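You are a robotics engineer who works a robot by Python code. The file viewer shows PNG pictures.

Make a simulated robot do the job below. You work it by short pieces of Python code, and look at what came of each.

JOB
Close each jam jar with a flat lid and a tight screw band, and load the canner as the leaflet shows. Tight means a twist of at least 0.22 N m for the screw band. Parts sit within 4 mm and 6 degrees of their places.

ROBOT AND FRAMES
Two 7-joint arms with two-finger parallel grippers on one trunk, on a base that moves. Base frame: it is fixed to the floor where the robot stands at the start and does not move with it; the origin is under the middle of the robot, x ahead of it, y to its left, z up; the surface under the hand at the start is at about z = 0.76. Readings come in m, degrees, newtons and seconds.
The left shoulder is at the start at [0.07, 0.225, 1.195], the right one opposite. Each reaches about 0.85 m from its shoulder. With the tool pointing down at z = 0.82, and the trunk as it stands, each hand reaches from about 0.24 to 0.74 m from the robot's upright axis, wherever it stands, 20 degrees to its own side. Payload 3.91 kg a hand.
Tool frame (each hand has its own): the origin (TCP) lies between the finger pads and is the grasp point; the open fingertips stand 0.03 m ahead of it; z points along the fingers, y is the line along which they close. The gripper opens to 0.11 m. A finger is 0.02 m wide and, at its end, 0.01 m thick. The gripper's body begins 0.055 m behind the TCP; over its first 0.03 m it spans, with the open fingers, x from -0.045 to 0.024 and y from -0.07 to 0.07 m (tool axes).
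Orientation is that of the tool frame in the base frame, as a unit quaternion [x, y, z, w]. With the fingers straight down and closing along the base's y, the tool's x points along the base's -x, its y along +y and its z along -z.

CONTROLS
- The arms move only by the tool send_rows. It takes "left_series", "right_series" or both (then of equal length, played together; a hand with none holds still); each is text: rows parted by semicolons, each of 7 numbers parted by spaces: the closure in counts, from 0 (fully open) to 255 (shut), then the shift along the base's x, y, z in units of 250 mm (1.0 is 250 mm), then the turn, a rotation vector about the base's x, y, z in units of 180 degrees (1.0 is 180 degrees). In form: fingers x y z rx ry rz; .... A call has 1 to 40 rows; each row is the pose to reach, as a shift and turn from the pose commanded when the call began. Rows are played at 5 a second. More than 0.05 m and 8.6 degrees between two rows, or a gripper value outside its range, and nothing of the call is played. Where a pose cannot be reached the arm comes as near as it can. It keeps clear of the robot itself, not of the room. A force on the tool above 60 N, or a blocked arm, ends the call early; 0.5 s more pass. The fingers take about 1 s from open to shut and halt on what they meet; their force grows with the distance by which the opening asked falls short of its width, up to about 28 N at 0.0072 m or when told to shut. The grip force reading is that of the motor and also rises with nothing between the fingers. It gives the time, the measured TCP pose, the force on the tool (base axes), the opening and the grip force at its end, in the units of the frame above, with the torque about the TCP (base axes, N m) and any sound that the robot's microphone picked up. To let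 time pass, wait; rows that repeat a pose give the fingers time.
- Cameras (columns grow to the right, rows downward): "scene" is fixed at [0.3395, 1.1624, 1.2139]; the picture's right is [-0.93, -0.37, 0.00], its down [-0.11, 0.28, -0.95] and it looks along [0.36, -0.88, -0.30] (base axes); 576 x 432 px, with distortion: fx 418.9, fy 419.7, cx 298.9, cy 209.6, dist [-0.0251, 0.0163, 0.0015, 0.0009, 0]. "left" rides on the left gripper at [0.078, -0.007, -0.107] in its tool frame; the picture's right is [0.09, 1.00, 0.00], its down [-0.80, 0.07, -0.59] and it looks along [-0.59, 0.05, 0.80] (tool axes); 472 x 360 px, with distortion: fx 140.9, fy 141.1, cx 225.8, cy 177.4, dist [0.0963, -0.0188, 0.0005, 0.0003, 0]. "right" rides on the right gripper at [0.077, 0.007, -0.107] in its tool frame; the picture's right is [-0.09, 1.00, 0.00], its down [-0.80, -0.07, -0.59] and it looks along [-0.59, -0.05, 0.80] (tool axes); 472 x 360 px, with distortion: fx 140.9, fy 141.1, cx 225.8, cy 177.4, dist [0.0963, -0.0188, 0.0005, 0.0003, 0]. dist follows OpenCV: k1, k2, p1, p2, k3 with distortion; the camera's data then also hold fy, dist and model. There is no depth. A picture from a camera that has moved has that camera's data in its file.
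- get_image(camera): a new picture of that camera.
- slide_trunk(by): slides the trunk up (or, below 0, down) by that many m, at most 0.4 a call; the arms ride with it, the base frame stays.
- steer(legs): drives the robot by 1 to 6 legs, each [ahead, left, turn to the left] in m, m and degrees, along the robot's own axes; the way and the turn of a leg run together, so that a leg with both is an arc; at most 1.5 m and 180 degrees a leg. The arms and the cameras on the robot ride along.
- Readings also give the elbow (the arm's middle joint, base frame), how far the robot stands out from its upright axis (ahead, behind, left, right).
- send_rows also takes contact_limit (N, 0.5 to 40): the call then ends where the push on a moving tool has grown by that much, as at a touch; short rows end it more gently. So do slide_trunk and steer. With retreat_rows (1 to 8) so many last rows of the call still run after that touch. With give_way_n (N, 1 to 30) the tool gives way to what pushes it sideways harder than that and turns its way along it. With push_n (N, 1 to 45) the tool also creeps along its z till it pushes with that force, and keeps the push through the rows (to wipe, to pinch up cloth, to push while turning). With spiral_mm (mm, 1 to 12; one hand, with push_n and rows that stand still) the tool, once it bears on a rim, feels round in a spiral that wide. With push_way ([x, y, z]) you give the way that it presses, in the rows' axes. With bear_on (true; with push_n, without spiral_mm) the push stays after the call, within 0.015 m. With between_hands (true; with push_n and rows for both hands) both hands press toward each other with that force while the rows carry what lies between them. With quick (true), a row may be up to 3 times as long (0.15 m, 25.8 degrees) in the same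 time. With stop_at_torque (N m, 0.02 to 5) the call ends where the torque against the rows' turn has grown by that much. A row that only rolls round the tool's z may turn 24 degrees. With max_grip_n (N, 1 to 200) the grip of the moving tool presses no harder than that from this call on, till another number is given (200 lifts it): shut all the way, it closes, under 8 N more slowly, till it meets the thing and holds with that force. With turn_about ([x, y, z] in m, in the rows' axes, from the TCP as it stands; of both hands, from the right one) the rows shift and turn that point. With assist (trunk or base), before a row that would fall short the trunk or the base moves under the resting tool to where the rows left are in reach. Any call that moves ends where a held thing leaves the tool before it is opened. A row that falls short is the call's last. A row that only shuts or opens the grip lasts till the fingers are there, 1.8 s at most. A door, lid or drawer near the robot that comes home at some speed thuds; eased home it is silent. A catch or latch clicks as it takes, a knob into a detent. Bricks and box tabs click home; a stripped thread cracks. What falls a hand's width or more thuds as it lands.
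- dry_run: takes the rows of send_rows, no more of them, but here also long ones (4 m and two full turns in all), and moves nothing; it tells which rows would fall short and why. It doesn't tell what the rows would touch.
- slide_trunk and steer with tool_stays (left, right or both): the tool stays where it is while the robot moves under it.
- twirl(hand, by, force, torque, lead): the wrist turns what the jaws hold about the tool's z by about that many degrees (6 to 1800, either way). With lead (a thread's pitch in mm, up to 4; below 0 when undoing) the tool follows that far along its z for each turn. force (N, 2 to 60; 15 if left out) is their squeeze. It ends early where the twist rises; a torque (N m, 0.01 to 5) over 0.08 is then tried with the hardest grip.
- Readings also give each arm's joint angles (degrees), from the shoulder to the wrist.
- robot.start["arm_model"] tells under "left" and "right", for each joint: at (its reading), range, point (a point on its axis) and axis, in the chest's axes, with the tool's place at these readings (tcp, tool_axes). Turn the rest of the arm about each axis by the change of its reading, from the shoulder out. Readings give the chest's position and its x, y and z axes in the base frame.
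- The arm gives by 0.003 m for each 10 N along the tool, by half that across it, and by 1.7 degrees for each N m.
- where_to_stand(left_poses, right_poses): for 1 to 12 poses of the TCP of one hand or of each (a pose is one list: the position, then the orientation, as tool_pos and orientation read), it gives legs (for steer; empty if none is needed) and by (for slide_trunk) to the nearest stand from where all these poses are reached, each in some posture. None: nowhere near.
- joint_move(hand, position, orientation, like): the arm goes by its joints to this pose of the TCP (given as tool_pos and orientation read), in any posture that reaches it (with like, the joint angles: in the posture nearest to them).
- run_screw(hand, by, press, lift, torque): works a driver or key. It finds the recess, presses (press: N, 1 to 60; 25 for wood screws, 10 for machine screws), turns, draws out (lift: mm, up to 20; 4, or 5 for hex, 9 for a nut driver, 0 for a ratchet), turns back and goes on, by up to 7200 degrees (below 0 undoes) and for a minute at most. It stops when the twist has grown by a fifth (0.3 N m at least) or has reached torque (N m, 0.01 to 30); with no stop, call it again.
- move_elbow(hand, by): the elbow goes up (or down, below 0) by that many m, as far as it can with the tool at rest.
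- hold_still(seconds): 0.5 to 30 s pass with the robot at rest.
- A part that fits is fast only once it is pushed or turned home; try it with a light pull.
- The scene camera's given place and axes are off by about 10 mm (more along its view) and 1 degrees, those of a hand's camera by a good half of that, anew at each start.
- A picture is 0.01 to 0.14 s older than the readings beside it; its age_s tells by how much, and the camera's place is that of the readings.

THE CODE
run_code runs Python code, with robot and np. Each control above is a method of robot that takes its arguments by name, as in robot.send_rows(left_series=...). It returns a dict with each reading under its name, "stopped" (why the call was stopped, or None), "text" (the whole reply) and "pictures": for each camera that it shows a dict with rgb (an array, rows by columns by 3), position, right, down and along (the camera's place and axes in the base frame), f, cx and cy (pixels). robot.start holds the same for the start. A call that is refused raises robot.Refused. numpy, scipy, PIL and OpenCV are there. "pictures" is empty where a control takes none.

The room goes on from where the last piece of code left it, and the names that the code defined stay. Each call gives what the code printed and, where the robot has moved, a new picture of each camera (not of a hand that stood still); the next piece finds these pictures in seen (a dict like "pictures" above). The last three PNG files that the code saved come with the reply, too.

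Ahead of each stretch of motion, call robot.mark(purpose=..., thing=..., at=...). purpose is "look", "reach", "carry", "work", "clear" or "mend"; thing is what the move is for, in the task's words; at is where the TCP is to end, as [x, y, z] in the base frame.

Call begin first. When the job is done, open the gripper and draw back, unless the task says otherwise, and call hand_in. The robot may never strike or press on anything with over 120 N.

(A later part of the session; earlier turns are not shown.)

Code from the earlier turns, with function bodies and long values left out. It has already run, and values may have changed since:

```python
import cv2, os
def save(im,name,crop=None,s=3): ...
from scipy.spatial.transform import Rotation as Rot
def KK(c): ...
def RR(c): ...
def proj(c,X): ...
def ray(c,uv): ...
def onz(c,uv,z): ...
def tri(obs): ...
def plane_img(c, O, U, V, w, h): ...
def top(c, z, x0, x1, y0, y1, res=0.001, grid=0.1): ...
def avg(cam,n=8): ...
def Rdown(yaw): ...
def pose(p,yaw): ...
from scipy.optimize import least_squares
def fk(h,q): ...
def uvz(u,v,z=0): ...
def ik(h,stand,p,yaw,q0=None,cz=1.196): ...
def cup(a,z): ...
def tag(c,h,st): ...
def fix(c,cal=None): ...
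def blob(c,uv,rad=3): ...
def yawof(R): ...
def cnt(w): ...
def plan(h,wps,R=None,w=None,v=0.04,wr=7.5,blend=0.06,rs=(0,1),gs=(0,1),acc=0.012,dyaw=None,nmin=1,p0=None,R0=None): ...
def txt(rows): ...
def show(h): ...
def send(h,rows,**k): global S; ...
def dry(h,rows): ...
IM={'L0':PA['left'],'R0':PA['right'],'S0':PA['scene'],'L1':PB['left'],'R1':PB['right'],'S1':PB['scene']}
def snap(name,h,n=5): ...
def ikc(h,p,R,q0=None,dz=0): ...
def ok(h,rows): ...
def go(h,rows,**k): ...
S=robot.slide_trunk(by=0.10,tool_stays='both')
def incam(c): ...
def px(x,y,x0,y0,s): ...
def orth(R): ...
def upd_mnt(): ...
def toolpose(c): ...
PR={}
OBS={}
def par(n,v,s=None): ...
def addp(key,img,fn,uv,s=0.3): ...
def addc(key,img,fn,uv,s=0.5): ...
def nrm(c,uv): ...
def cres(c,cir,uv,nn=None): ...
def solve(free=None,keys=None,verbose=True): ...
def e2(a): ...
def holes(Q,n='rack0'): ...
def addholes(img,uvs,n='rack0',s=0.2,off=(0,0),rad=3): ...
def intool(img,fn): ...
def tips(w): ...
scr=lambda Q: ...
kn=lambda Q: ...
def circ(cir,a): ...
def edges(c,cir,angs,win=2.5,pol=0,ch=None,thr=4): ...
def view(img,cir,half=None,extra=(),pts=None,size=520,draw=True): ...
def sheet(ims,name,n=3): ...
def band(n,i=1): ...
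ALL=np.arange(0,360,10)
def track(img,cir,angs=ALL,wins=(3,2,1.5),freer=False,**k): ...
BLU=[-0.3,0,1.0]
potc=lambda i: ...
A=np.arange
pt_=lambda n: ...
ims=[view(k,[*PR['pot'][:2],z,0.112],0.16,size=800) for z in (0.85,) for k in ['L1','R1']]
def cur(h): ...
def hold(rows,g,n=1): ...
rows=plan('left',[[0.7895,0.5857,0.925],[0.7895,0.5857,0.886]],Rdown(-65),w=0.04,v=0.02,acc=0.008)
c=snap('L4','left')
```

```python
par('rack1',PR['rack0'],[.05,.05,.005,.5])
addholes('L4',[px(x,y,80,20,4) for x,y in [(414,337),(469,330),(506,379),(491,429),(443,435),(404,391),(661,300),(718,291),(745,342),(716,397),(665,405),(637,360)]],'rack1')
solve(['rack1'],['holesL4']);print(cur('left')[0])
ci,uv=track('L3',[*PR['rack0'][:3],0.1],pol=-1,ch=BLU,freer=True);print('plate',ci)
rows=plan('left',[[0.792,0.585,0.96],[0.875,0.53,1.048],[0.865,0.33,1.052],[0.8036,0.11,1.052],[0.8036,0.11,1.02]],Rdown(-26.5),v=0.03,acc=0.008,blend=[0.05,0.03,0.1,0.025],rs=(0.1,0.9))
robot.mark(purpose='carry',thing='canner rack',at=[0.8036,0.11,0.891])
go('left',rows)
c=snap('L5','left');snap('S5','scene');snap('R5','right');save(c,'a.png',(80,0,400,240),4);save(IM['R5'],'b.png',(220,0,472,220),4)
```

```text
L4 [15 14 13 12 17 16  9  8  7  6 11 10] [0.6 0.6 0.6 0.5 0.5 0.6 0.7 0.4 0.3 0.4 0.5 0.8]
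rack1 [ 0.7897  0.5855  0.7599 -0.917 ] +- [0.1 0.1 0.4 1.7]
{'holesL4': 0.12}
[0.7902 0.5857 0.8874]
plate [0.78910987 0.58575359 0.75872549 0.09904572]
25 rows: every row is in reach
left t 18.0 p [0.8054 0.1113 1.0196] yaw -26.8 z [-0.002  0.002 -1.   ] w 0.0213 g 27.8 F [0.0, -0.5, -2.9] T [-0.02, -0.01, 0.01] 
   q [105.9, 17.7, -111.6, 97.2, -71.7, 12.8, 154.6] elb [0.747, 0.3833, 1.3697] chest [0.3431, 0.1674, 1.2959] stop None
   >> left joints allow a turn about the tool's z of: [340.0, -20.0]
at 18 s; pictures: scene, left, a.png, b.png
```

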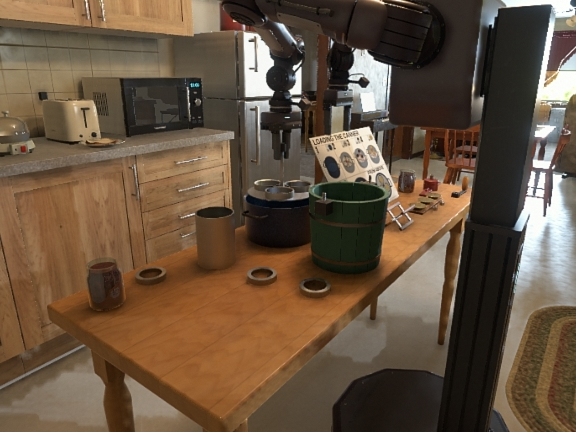

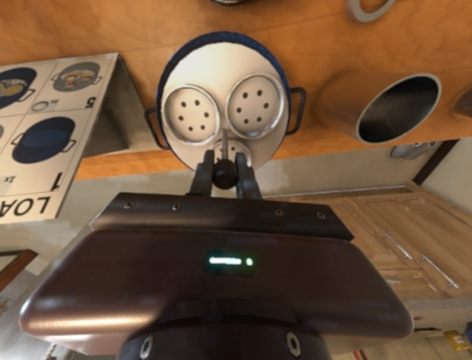

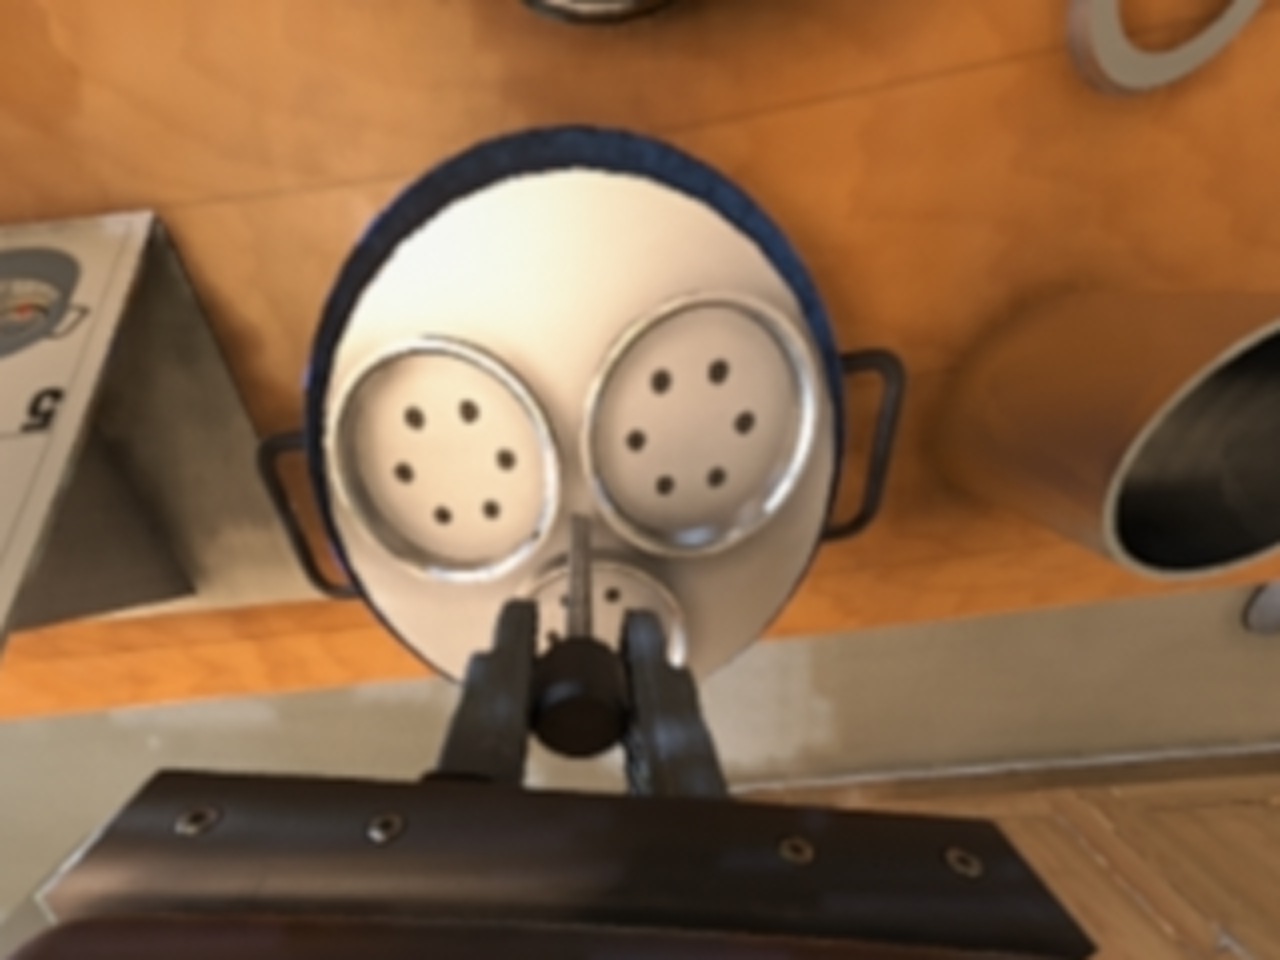

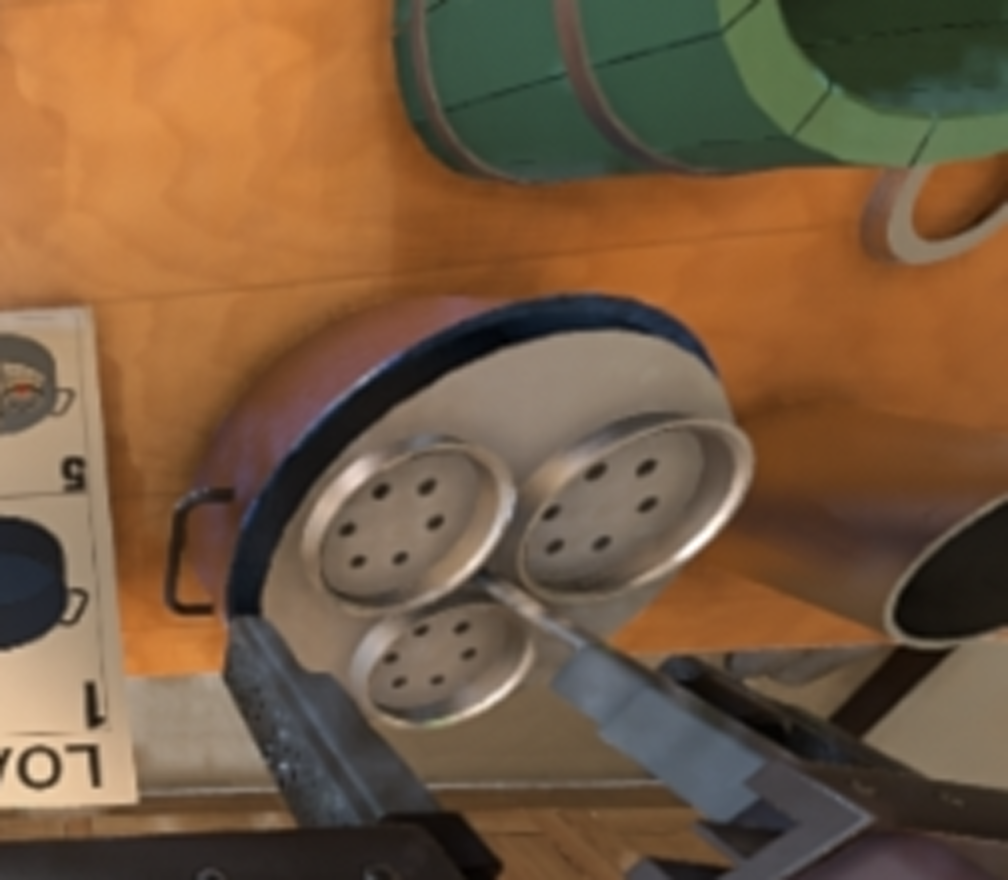

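```python
print(S['left_tool_pos'],S['right_tool_pos'],cur('right')[0])
par('rack2',[0.805,0.111,0.8925,np.radians(-14.2)],[.05,.05,.005,.5])
addholes('L5',[px(x,y,80,20,4) for x,y in [(414,337),(469,330),(506,379),(491,429),(443,435),(404,391),(661,300),(718,291),(745,342),(716,397),(665,405),(637,360)]],'rack2')
addholes('R5',[px(x,y,220,0,4) for x,y in [(381,491),(427,486),(435,522),(400,558),(358,561),(347,528),(596,471),(646,467),(648,505),(601,542),(555,546),(551,512),(421,630),(462,627),(469,653),(437,680),(399,682),(390,657)]],'rack2')
ci,uv=track('L5',potc(4)(PR),np.r_[A(40,60,5),A(100,230,5),A(285,320,5)],wins=(2,1.5,1.2),pol=1,ch=[1,0,-.5],thr=2,freer=True);addc('potoL5','L5',potc(4),uv,0.4);print(ci)
ci,uv=track('L5',PR['can'],A(-170,10,10),wins=(1.5,1.2),pol=1,thr=2);addc('canL5','L5',lambda Q:Q['can'],uv,0.5);print(ci)
ci,uv=track('L5',band('b2',2)(PR),A(-90,40,10),wins=(1.5,1.2,1.2),pol=1,ch=BLU);addc('b2L5i','L5',band('b2',2),uv,0.4);print(ci)
ci,uv=track('R5',band('b2',2)(PR),A(-90,40,10),wins=(1.5,1.2,1.2),pol=1,ch=BLU);addc('b2R5i','R5',band('b2',2),uv,0.4);print(ci)
addp('lfBL5','L5',pt_('lfBL'),px(155,210,80,0,4),.5)
for k in ['L0','L1','L2','L3','L4','L5','R0','R1','R5']: par('d'+k,[0,0,0],0.0007)
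solve()
```

```text
[0.803, 0.11, 1.0199] [0.6985, -0.0916, 1.0752] [ 0.6981 -0.0931  1.0747]
L5 [15 14 13 12 17 16  9  8  7  6 11 10] [0.7 0.6 0.5 0.8 1.1 0.9 0.8 0.6 0.6 0.8 1.  0.8]
R5 [15 14 13 12 17 16  9  8  7  6 11 10  3  2  1  0  5  4] [2.  1.9 1.8 2.  2.1 2.  1.6 1.7 1.7 1.8 2.1 1.4 2.2 2.  1.9 2.2 2.4 2. ]
[0.80606991 0.1097542  0.87212191 0.11247736]
[0.88173343 0.35122006 0.89131156 0.04412473]
[0.73704902 0.3894776  0.76941467 0.02509369]
[0.73644805 0.38610613 0.76941467 0.0250934 ]
scene [-0.0134  0.0065 -0.0298  0.0093 -0.0233  0.0054] +- [1.8 1.7 1.9 1.4 1.6 0.9]
left [ 0.0001  0.0029 -0.0007 -0.0022 -0.0077 -0.0007] +- [0.2 0.5 1.2 1.3 1.  1.1]
right [-0.0016 -0.0065 -0.0071  0.0077  0.0038  0.0016] +- [0.2 0.5 1.3 1.7 1.3 1.2]
rack0 [ 0.7903  0.5855  0.7596 -0.9181] +- [0.8 0.7 1.2 1.7]
rackg [0.0521 0.0202 0.5251] +- [0.1 0.1 2. ]
tip [0.0092 0.0003 0.03  ] +- [0.2 0.4 0.7]
screw [ 0.0218  0.0254  0.0462 -0.0615] +- [0.8 0.2 0.4 1.2]
knob [0.897] +- [1.4]
pot [0.804  0.11   0.8731 0.1047 0.112 ] +- [0.7 0.5 1.2 0.3 0.2]
can [0.8807 0.3517 0.8921 0.0441] +- [0.6 0.5 1.2 0.1]
bandg [0.7703 0.0355 0.0251] +- [1.2 0.1 0.1]
b1 [0.6017 0.396 ] +- [0.8 0.6]
b2 [0.736  0.3891] +- [0.7 0.5]
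b3 [0.9788 0.487 ] +- [0.8 0.6]
lfBL [ 0.6427 -0.0362  0.7609] +- [1.  0.9 2. ]
lfTL [ 0.7894 -0.0748  1.0214] +- [1.6 1.  1.8]
lfBR [ 0.5341 -0.4432  0.7609] +- [1.7 2.7 3.4]
rack1 [ 0.7896  0.5859  0.7611 -0.9169] +- [0.8 0.9 1.4 2.1]
rack2 [ 0.803   0.1119  0.8938 -0.2475] +- [0.7 0.5 1.2 1.8]
dL0 [-0.0005 -0.0006 -0.0001] +- [0.5 0.6 0.6]
dL1 [ 0.0001  0.0002 -0.0002] +- [0.4 0.4 0.4]
dL2 [-0.0005  0.0004  0.0003] +- [0.5 0.4 0.4]
dL3 [ 0.0009 -0.0003 -0.0001] +- [0.6 0.6 0.5]
dL4 [-0. -0. -0.] +- [0.7 0.7 0.7]
dL5 [-0.0015  0.      0.0002] +- [0.4 0.4 0.4]
dR0 [-0.     -0.0001 -0.    ] +- [0.7 0.7 0.7]
dR1 [ 0.0011 -0.0006 -0.0004] +- [0.6 0.6 0.6]
dR5 [0.0003 0.0012 0.0003] +- [0.5 0.6 0.5]
{'holesL1': 0.09, 'holesL2': 0.06, 'holesL3': 0.06, 'holesS1': 0.11, 'holesL0': 0.27, 'tipL1': 0.34, 'tipL3': 0.17, 'scrL1': 0.12, 'scrS3': 0.19, 'knL3': 0.02, 'knS3': 0.05, 'b1L0i': 0.13, 'b1L0o': 0.15, 'b1L3i': 0.13, 'b1L3o': 0.21, 'b1S1i': 0.13, 'b2L2i': 0.11, 'b2L2o': 0.15, 'b2S1i': 0.16, 'b2R1i': 0.05, 'b3L1i': 0.14, 'b3L1o': 0.13, 'b3L2i': 0.08, 'b3L2o': 0.18, 'b3S1i': 0.12, 'potiL1': 0.15, 'potiL2': 0.21, 'potiR1': 0.3, 'potiS1': 0.18, 'potoL1': 0.3, 'potoR1': 0.44, 'canL1': 0.16, 'canL2': 0.26, 'canR1': 0.09, 'canS1': 0.19, 'tipR1': 0.36, 'scrR1': 0.2, 'lfBL0': 0.09, 'lfBL1': 0.24, 'lfBL2': 0.07, 'lfTL1': 0.12, 'lfTL2': 0.36, 'lfTL3': 0.67, 'lfBR0': 0.03, 'lfBR1': 0.09, 'holesL4': 0.08, 'holesL5': 0.07, 'holesR5': 0.11, 'potoL5': 0.29, 'canL5': 0.24, 'b2L5i': 0.14, 'b2R5i': 0.1, 'lfBL5': 0.22}
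at 18 s; pictures: none, as the robot has not moved
```

```python
def cur(h):
    c=robot.get_image(camera=h)['pictures'][h];c['h']=h;p,R=toolpose(c)
    return ((p+np.array(S[h+'_tool_pos']))/2).round(4),Rot.concatenate([Rot.from_matrix(R),Rot.from_quat(S[h+'_orientation'])]).mean()
def rel(h,ds,**k):
    p,R=cur(h);return plan(h,[p+np.array(d) for d in ds],p0=p,R0=R,**k)
go('left',rel('left',[[0.001,-0.0019,-0.012],[0.001,-0.0019,-0.12]],v=0.022,acc=0.006,blend=0.005))
send('left',rel('left',[[0,0,-0.016]],v=0.002,acc=0.002),contact_limit=3)
c=snap('L6','left');snap('S6','scene');snap('R6','right');save(c,'a.png',(80,0,400,240),4)
```

```text
9 rows: every row is in reach
left t 20.3 p [0.8045 0.1056 0.8993] yaw -26.8 z [-0.001  0.001 -1.   ] w 0.0213 g 28.0 F [1.0, 0.0, -2.1] T [0.01, 0.01, 0.0] 
   q [92.9, 12.8, -119.1, 87.9, -61.7, 3.6, 151.1] elb [0.7557, 0.3552, 1.3005] chest [0.3455, 0.1681, 1.2947] stop None
   >> left joints allow a turn about the tool's z of: [340.0, -30.0]
left t 22.1 p [0.8039 0.1063 0.8906] yaw -26.8 z [-0.002  0.003 -1.   ] w 0.0213 g 28.2 F [-0.3, 0.3, -3.0] T [-0.02, 0.0, -0.01] 
   q [92.2, 11.9, -120.5, 86.8, -60.1, 3.6, 151.1] elb [0.7554, 0.3515, 1.2982] chest [0.3447, 0.1679, 1.2977] stop stopped in row 7 (left hand): the force on the tool changed by as much as was asked; the commanded pose now lies on the row's line, as far along as the tool got
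   >> left joints allow a turn about the tool's z of: [340.0, -30.0]
   >> stopped in row 7 (left hand): the force on the tool changed by as much as was asked; the commanded pose now lies on the row's line, as far along as the tool got
at 22 s; pictures: scene, left, a.png
```

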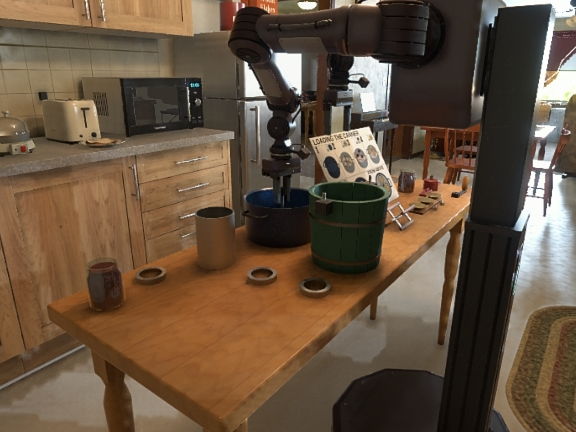

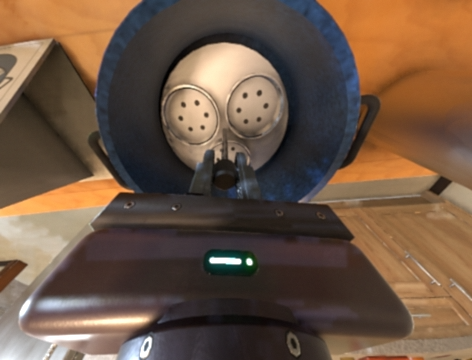

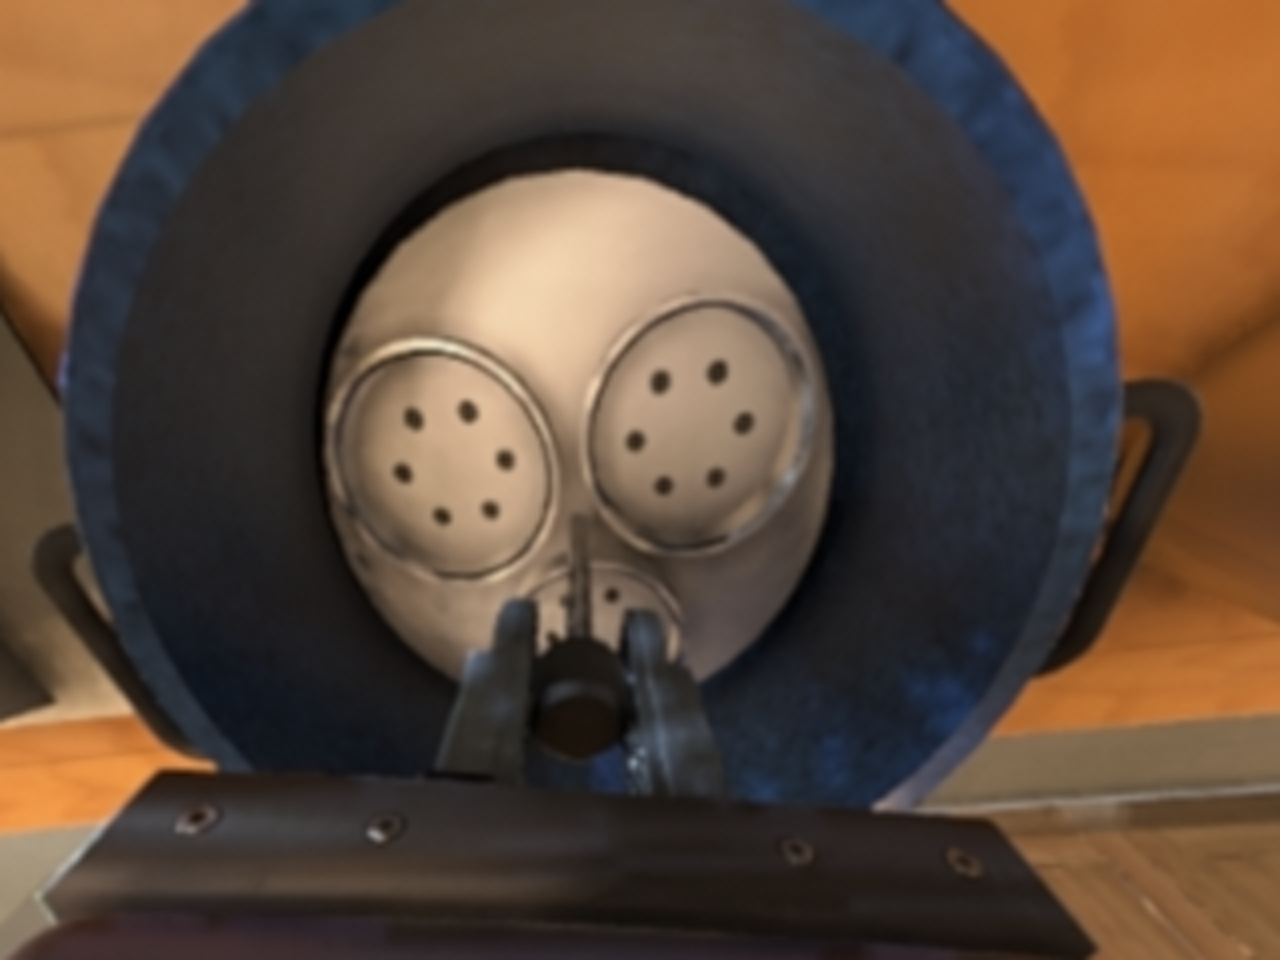

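```python
par('rack3',[0.803,0.107,0.764,np.radians(-14.2)],[.05,.05,.005,.5])
addholes('L6',[px(x,y,80,20,4) for x,y in [(414,337),(469,330),(506,379),(491,429),(443,435),(404,391),(661,300),(718,291),(745,342),(716,397),(665,405),(637,360)]],'rack3')
par('potz',[0.868],0.01)
poti=lambda Q:[*Q['pot'][:2],Q['potz'][0],Q['pot'][3]]
for k in ['L1','L2','R1','S1']: o=OBS['poti'+k];addc('poti'+k,k,poti,o[3],0.6)
an=np.r_[A(30,130,5),A(175,275,5)]
ci,uv=track('L6',potc(4)(PR),an,wins=(3,1.5,1.2),pol=1,ch=[1,0,-.5],thr=2,freer=True);addc('potoL6','L6',potc(4),uv,0.5);print(ci)
ci,uv=track('L6',poti(PR),an,wins=(3,2,1.5),pol=1,ch=[-1,0,1],thr=1.5,freer=True);addc('potiL6','L6',poti,uv,0.6);print(ci)
par('dL6',[0,0,0],0.0008)
solve(verbose=False)
for n in ['left','right','pot','potz','rack3','dL6']: print(n,PR[n].round(4))
sheet([view('L6',potc(4)(PR),extra=[poti(PR)],size=700),view('L6',[*PR['rack3'][:3],0.099],extra=[[*PR['pot'][:2],0.76,PR['pot'][3]]],size=700)],'a.png')
```

```text
L6 [15 14 13 12 17 16  9  8  7  6 11 10] [0.4 0.7 0.6 0.6 0.7 0.5 0.9 0.8 0.7 0.9 0.8 0.9]
[0.80405483 0.11078124 0.87311109 0.11319128]
[0.80209473 0.10854704 0.868      0.10550571]
left [ 0.      0.003  -0.0004 -0.0031 -0.0082 -0.0011]
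right [-0.0015 -0.0063 -0.0069  0.0062  0.0045  0.0015]
pot [0.8038 0.1103 0.8748 0.1054 0.1115]
potz [0.8715]
rack3 [ 0.8041  0.107   0.7645 -0.247 ]
dL6 [ 0.0007 -0.0007 -0.0001]
at 22 s; pictures: a.png
```

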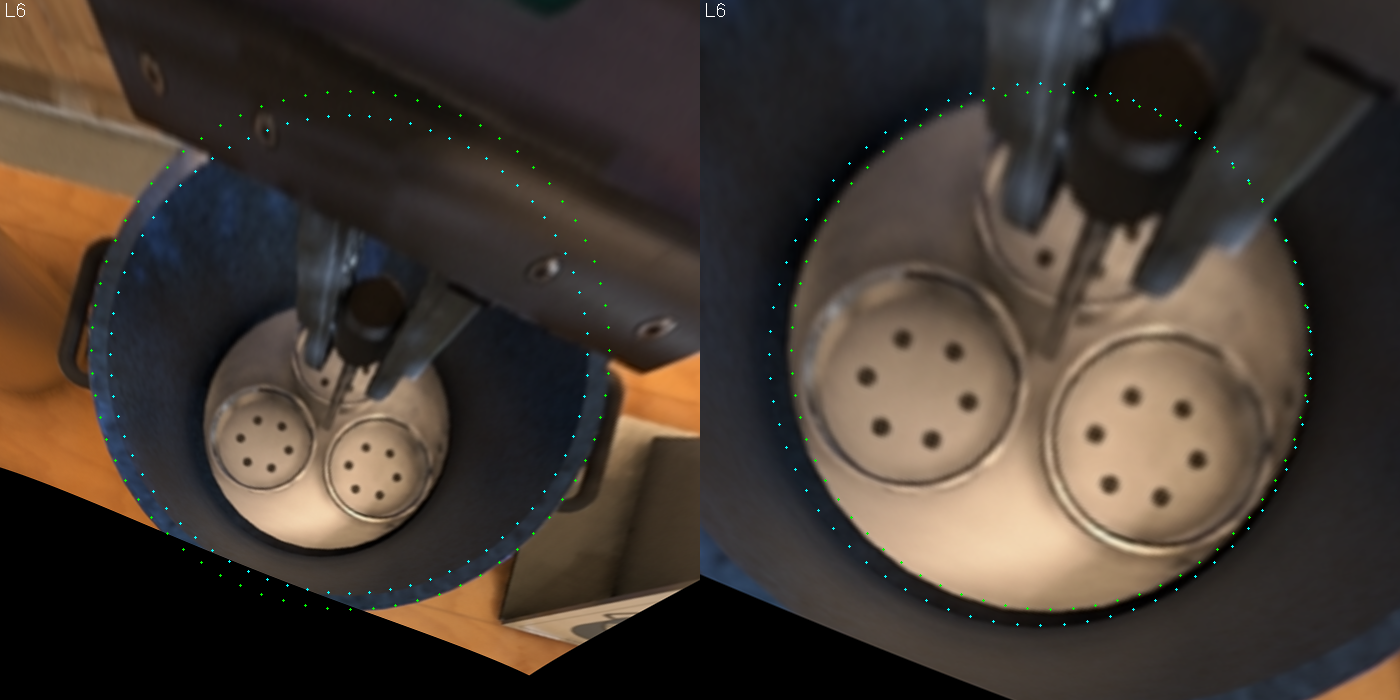

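```python
def fixd(img):
    c=fix(IM[img]);c['position']=c['position']+PR.get('d'+img,0);return c
c=snap('L6b','left',25);PR['dL6b']=PR['dL6'];c=fixd('L6b');del PR['dL6b']
c['rgb']=np.clip(c['rgb'].astype(float)*4,0,255).astype(np.uint8)
sheet([view(c,[*PR['pot'][:2],0.76,PR['pot'][3]],size=900,half=0.125),view(fix(IM['R6']),[*PR['pot'][:2],0.76,PR['pot'][3]],size=900,half=0.125)],'a.png')
```

```text
at 22 s; pictures: a.png
```

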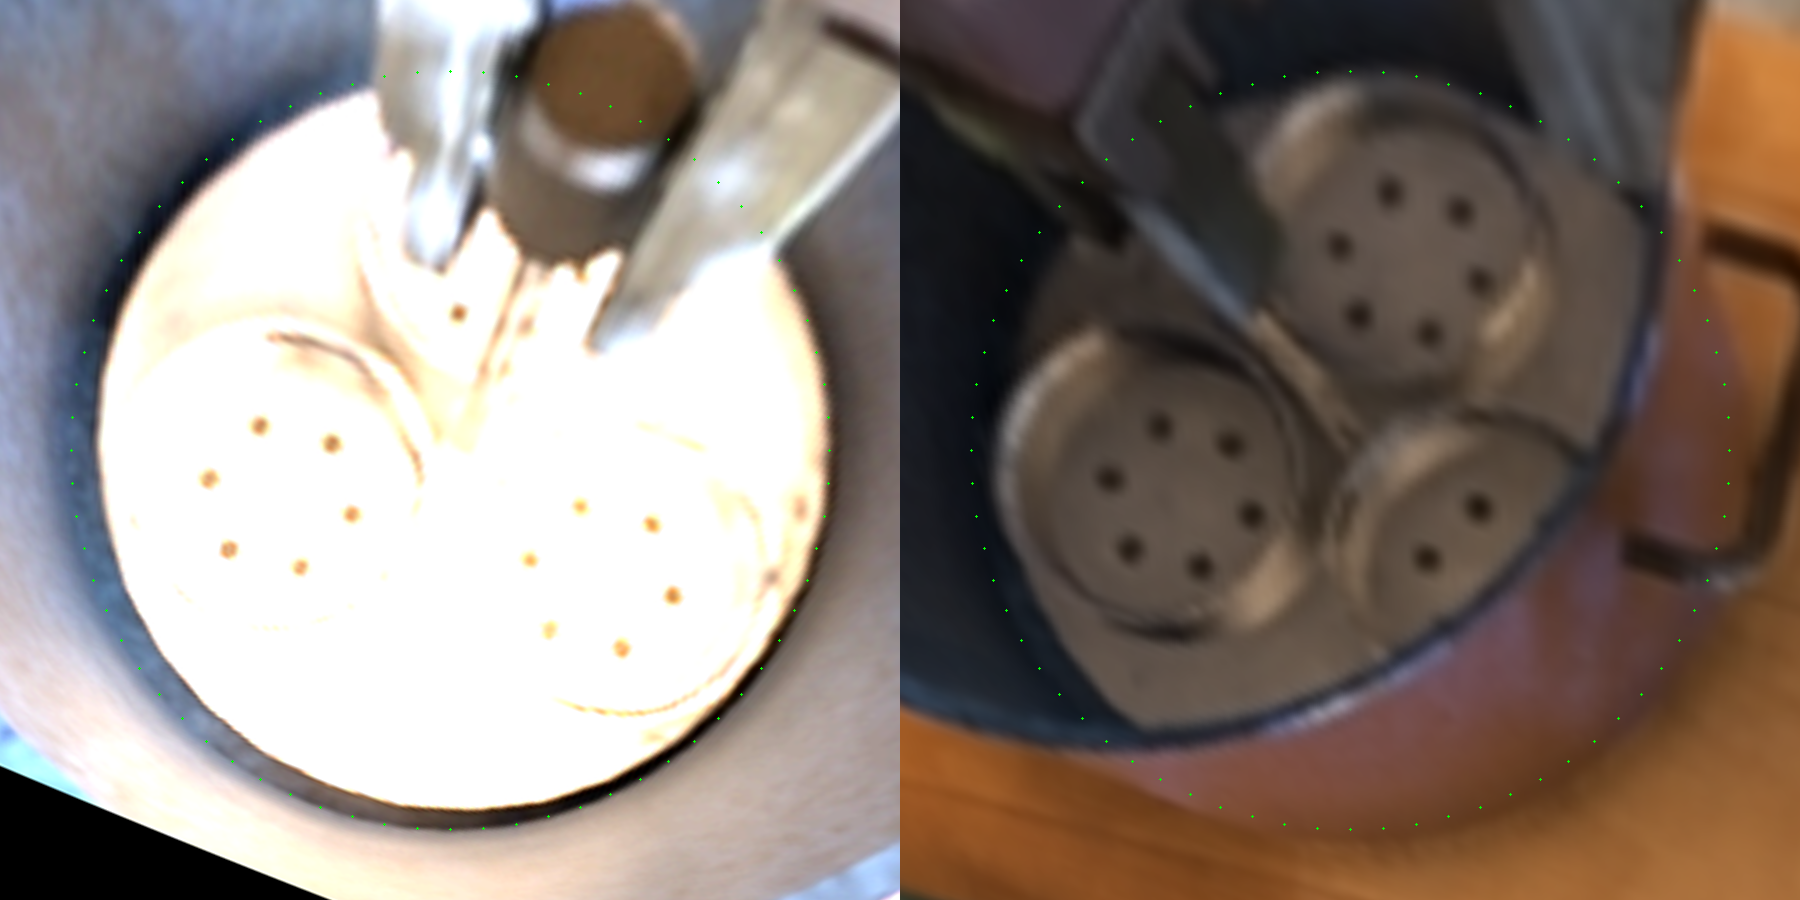

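```python
send('left',np.array([[255,0,0.0016/.25,0,0,0,0],[255,-0.0003/.25,0.0032/.25,0,0,0,0],[255,-0.0003/.25,0.0032/.25,-0.001/.25,0,0,0]]))
def refit(img,n,guess,rad=3):
    par(n,guess,[.05,.05,.002,.5]);par('d'+img,[0,0,0],0.0008)
def autoholes(img,n,idx,rad=3):
    c=fixd(img);uv=proj(c,holes(PR,n)[idx]);addholes(img,uv,n,rad=rad)
snap('L7','left',8);refit('L7','rack4',PR['rack3']+[0,0.003,-0.0005,0]);autoholes('L7','rack4',np.arange(6,18))
ci,uv=track('L7',potc(4)(PR),an,wins=(3,1.5,1.2),pol=1,ch=[1,0,-.5],thr=2,freer=True);addc('potoL7','L7',potc(4),uv,0.5)
ci,uv=track('L7',poti(PR),an,wins=(3,2,1.5),pol=1,ch=[-1,0,1],thr=1.5,freer=True);addc('potiL7','L7',poti,uv,0.6)
solve(['rack4','dL7'],['holesL7','potoL7','potiL7']);print(PR['pot'])
```

```text
left t 22.8 p [0.8025 0.1095 0.8917] yaw -26.8 z [-0.001  0.003 -1.   ] w 0.0213 g 27.7 F [0.4, 0.7, -2.1] T [-0.03, -0.01, -0.01] 
   q [92.3, 12.5, -120.5, 87.6, -60.1, 3.2, 151.2] elb [0.7551, 0.3544, 1.3018] chest [0.3446, 0.168, 1.2977] stop None
   >> left joints allow a turn about the tool's z of: [340.0, -30.0]
L7 [ 6  7  8  9 10 11 12 13 14 15 16 17] [1.3 1.3 1.4 1.4 1.3 1.3 1.5 1.5 1.4 1.7 1.7 1.5]
rack4 [ 0.8031  0.11    0.7646 -0.2477] +- [0.1 0.1 0.4 1.6]
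dL7 [ 0.0006  0.0001 -0.0006] +- [0.1 0.1 0.2]
{'holesL7': 0.06, 'potoL7': 0.37, 'potiL7': 0.84}
[0.80383421 0.11026204 0.87477066 0.10539371 0.11147579]
at 23 s; pictures: scene, left
```

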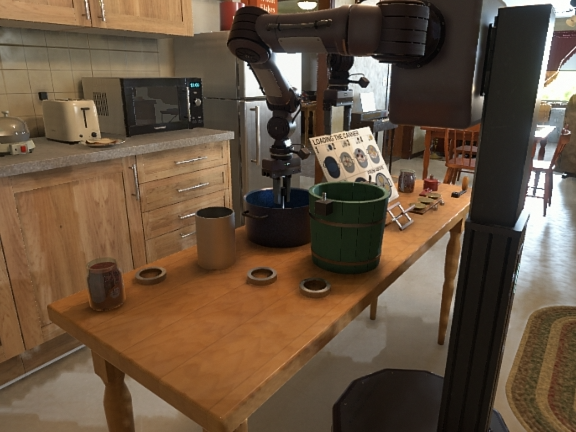

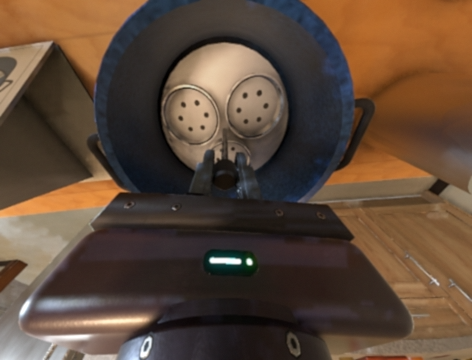

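```python
ja=[0.982,0.613]
sheet([view(fixd(k),[*ja,0.85,0.03],0.06,size=450) for k in ['L1','L2','L3','L4']]+[view(fixd(k),[*ja,0.757,0.035],0.06,size=450) for k in ['L1','L2','L3','L4']],'a.png',4)
def side(c,xy,z0,z1,half=0.06,res=0.00016):
    d=np.r_[np.array(xy)-c['position'][:2],0];d/=np.linalg.norm(d);u=np.array([d[1],-d[0],0])
    w=int(2*half/res);h=int((z1-z0)/res);im=plane_img(c,np.r_[xy,z1]-u*half,u*res,[0,0,-res],w,h).copy()
    for z in np.arange(np.ceil(z0*100)/100,z1,0.01):
        j=int((z1-z)/res);cv2.line(im,(0,j),(15,j),(0,255,255),1);cv2.line(im,(w//2-4,j),(w//2+4,j),(0,255,255),1);cv2.putText(im,'%.2f'%z,(17,j+4),0,0.45,(255,255,255),1)
    for s in np.arange(-half,half,0.01): i=int((s+half)/res);cv2.line(im,(i,h-12),(i,h),(0,255,255),1)
    return im
snap('S7','scene',25)
sheet([side(fixd('S7'),ja,0.735,0.88),side(fixd('L4'),ja,0.735,0.88)],'b.png')
sheet([side(fixd('S7'),PR['b2'],0.73,0.80),side(fixd('S1'),holes(PR)[12:].mean(0)[:2],0.73,0.80)],'c.png')
```

```text
at 23 s; pictures: a.png, b.png, c.png
```

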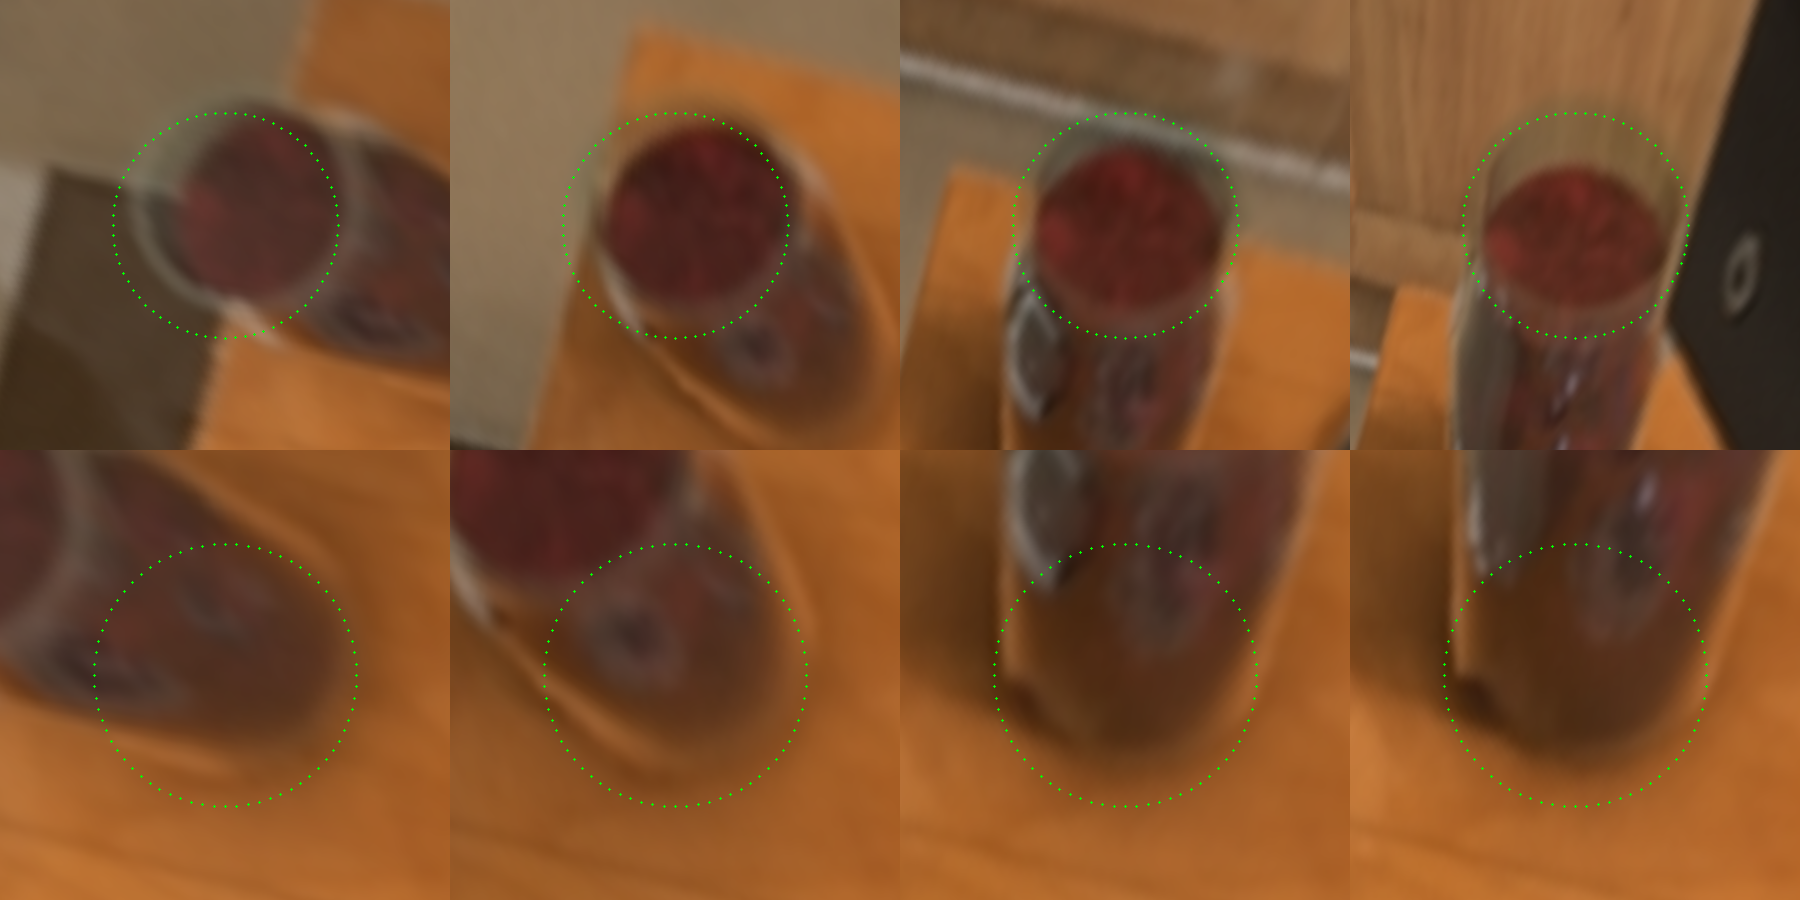

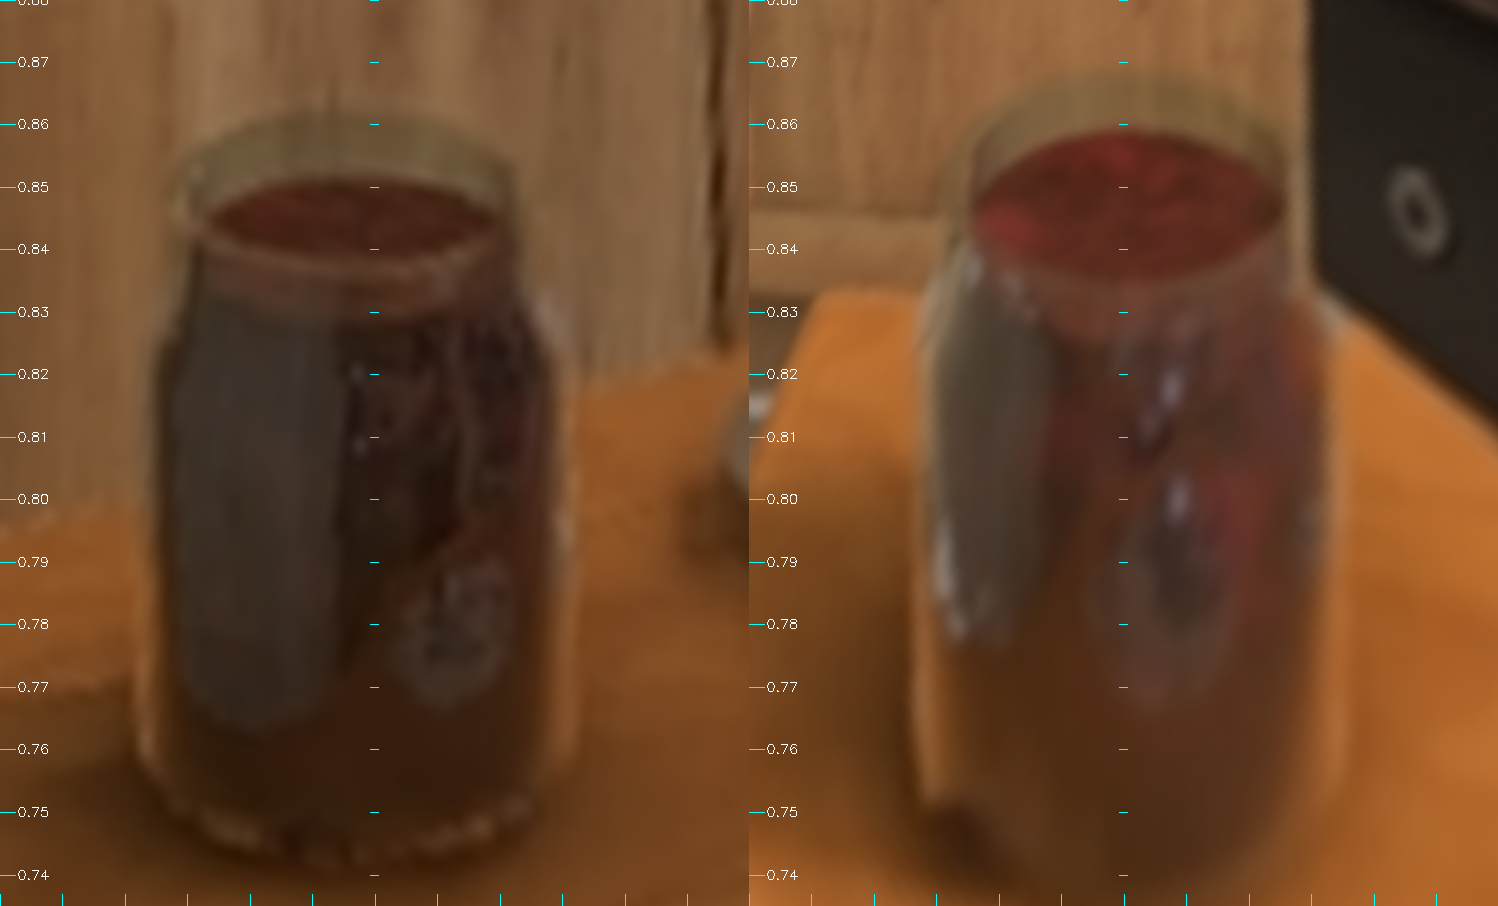

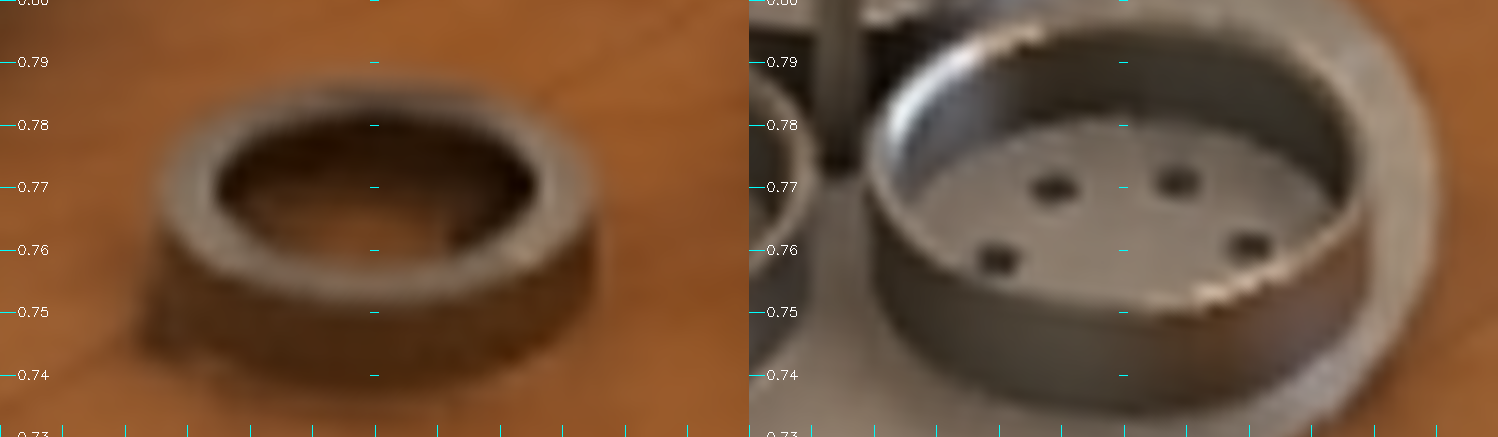

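```python
def release(h,w,rows,n=1,dz=0):
    rows=rows.copy();first=np.array([[cnt(w),0,0,dz/.25,0,0,0]]*n);return np.vstack([first,rows])
robot.mark(purpose='clear',thing='canner rack',at=[0.803,0.11,0.891])
send('left',np.array([[cnt(0.04),0,0,0,0,0,0]]))
snap('L8','left',6);refit('L8','rack5',PR['rack4']);autoholes('L8','rack5',np.arange(6,18))
def potobs(img,an):
    ci,uv=track(img,potc(4)(PR),an,wins=(3,1.5,1.2),pol=1,ch=[1,0,-.5],thr=2,freer=True);addc('poto'+img,img,potc(4),uv,0.5)
potobs('L8',an);solve(['rack5','dL8'],['holesL8','potoL8'])
robot.mark(purpose='reach',thing='jam jar',at=[0.9845,0.611,0.845])
go('left',plan('left',[[0.803,0.11,0.965],[0.93,0.45,0.965],[0.9845,0.611,0.94],[0.9845,0.611,0.897]],Rdown(-70),w=0.095,blend=[0.025,0.08,0.03],rs=(0.1,0.9),gs=(0.1,0.8)))
c=snap('L9','left',10);snap('S9','scene');snap('R9','right');save(c,'a.png',(130,60,330,220),6)
```

```text
left t 23.6 p [0.8032 0.1091 0.8906] yaw -26.9 z [-0.001  0.003 -1.   ] w 0.0406 g 0.0 F [0.0, 0.5, -0.2] T [0.0, -0.05, 0.03] 
   q [92.1, 12.4, -120.6, 87.3, -60.1, 3.4, 151.0] elb [0.7567, 0.3568, 1.2981] chest [0.3444, 0.168, 1.2978] stop None
   >> left joints allow a turn about the tool's z of: [340.0, -30.0]
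L8 [ 6  7  8  9 10 11 12 13 14 15 16 17] [0.5 0.6 0.6 0.5 0.5 0.4 0.3 0.4 0.6 0.4 0.3 0.4]
rack5 [ 0.8036  0.1095  0.764  -0.2478] +- [0.2 0.1 0.4 1.6]
dL8 [ 0.     -0.0002  0.    ] +- [0.1 0.1 0.2]
{'holesL8': 0.05, 'potoL8': 0.3}
19 rows: every row is in reach
left t 27.9 p [0.9866 0.6139 0.8955] yaw -70.0 z [-0. -0. -1.] w 0.0957 g 0.1 F [-0.4, -0.4, 0.3] T [0.04, -0.01, 0.02] 
   q [82.9, 45.0, -125.8, 30.1, -61.7, 31.3, 27.5] elb [0.7162, 0.5205, 1.2572] chest [0.3441, 0.1688, 1.296] stop None
   >> left joints allow a turn about the tool's z of: [210.0, -160.0]
at 28 s; pictures: scene, left, a.png
```

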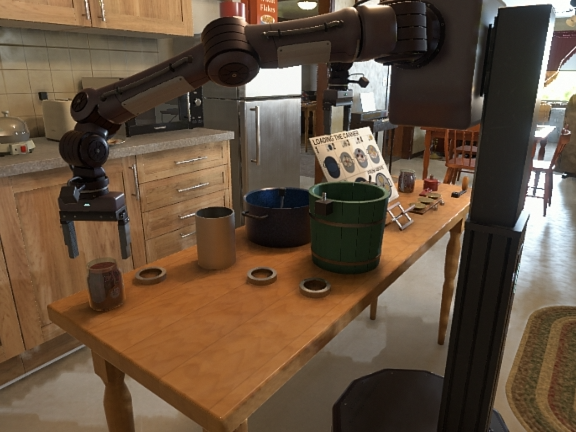

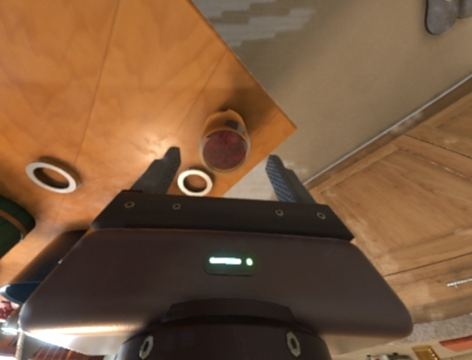

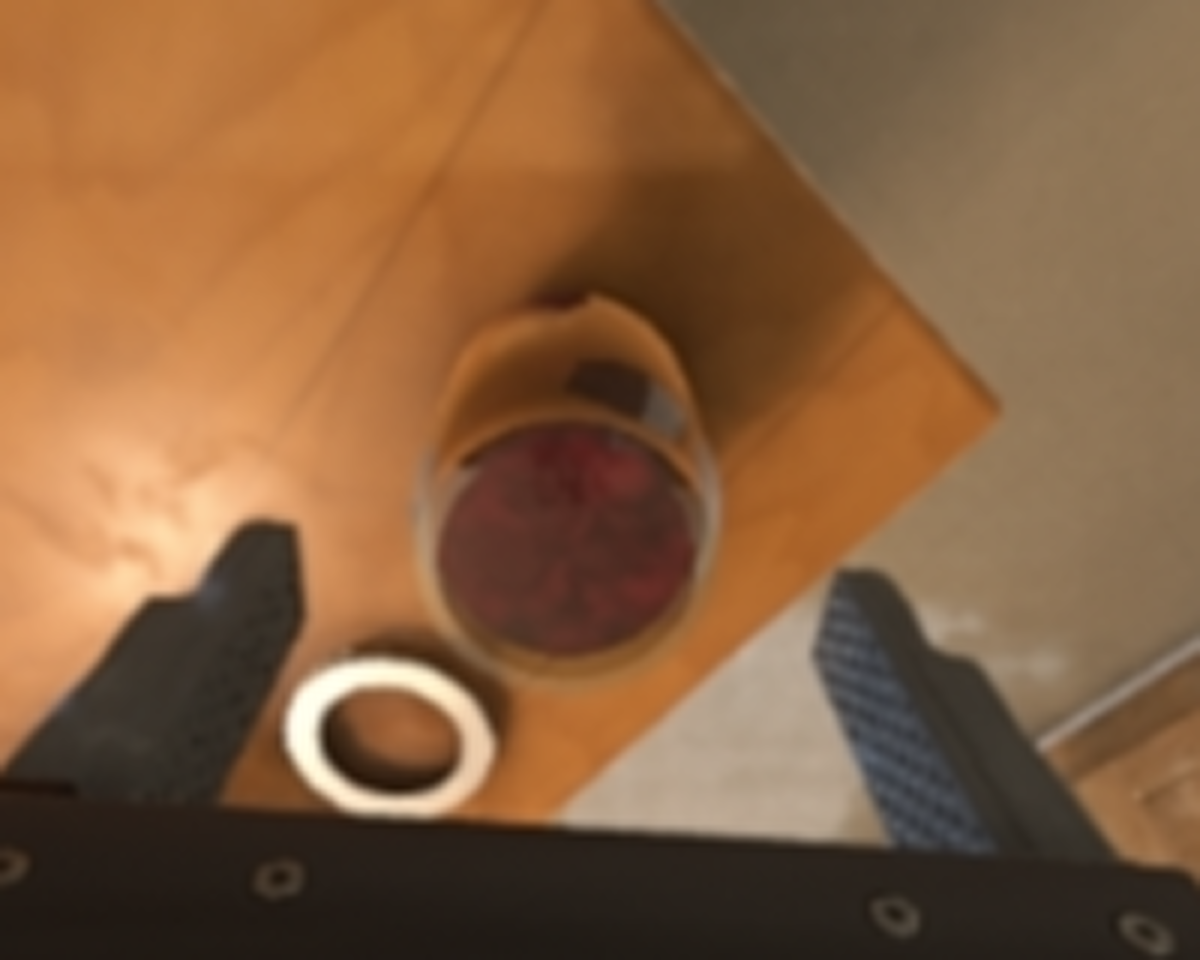

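```python
par('jA',[0.9845,0.611]);par('jarg',[0.840,0.025,0.849,0.025,0.028],[.005,.002,.005,.002,.002])
jam=lambda n,dz=0:(lambda Q:[*Q[n][:2],Q['jarg'][0]+dz,Q['jarg'][1]])
rimi=lambda n,dz=0:(lambda Q:[*Q[n][:2],Q['jarg'][2]+dz,Q['jarg'][3]])
rimo=lambda n,dz=0:(lambda Q:[*Q[n][:2],Q['jarg'][2]+dz,Q['jarg'][4]])
def away(img,xy): d=np.array(xy[:2])-IM[img]['position'][:2];return np.degrees(np.arctan2(d[1],d[0]))
par('dL9',[0,0,0],0.0008)
for img in ['L1','L2','L3','L4','L9','S7']:
    a0=away(img,PR['jA']);c=fixd(img)
    ci,uv=track(c,jam('jA')(PR),a0+A(-70,71,7),wins=(2,1.5,1.2),pol=1,ch=[0,1,0],thr=2);addc('jam'+img,img,jam('jA'),uv,0.4)
    c2,uv=track(c,rimi('jA')(PR),a0+180+A(-60,61,7),wins=(1.5,1.2),pol=1,ch=[0,1,0],thr=2);addc('rimi'+img,img,rimi('jA'),uv,0.6)
    print(img,ci.round(4),c2.round(4))
for b,an_ in [('b2',ALL),('b3',A(-10,220,10))]:
    ci,uv=track('L9',band(b,2)(PR),an_,wins=(1.5,1.2,1.2),pol=1,ch=BLU);addc(b+'L9i','L9',band(b,2),uv,0.4)
solve(verbose=False)
for n in ['left','right','jA','jarg','dL9','bandg','b3']: print(n,PR[n].round(4))
print(toolpose(IM['L9'])[0]+PR['dL9'],IM['L9']['tp'])
sheet([view(fixd(k),rimo('jA')(PR),0.05,extra=[jam('jA')(PR)],size=600) for k in ['L9','L3','S7']],'a.png')
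```

```text
L1 [0.9865 0.612  0.84   0.025 ] [0.9886 0.6071 0.849  0.025 ]
L2 [0.9899 0.6104 0.84   0.025 ] [0.987  0.6095 0.849  0.025 ]
L3 [0.9888 0.6111 0.84   0.025 ] [0.986  0.6112 0.849  0.025 ]
L4 [0.9897 0.6109 0.84   0.025 ] [0.9864 0.6114 0.849  0.025 ]
L9 [0.9849 0.6088 0.84   0.025 ] [0.9874 0.6128 0.849  0.025 ]
S7 [0.9866 0.6136 0.84   0.025 ] [0.9846 0.6149 0.849  0.025 ]
left [ 0.      0.003  -0.0004 -0.0032 -0.0083 -0.0009]
right [-0.0016 -0.0062 -0.0069  0.0061  0.0039  0.0016]
jA [0.9887 0.6104]
jarg [0.8373 0.0277 0.847  0.026  0.028 ]
dL9 [ 0.0012 -0.      0.0001]
bandg [0.7704 0.0355 0.025 ]
b3 [0.9784 0.4872]
[0.98829478 0.61488458 0.89534394] [0.9861 0.6129 0.8958]
at 28 s; pictures: a.png
```

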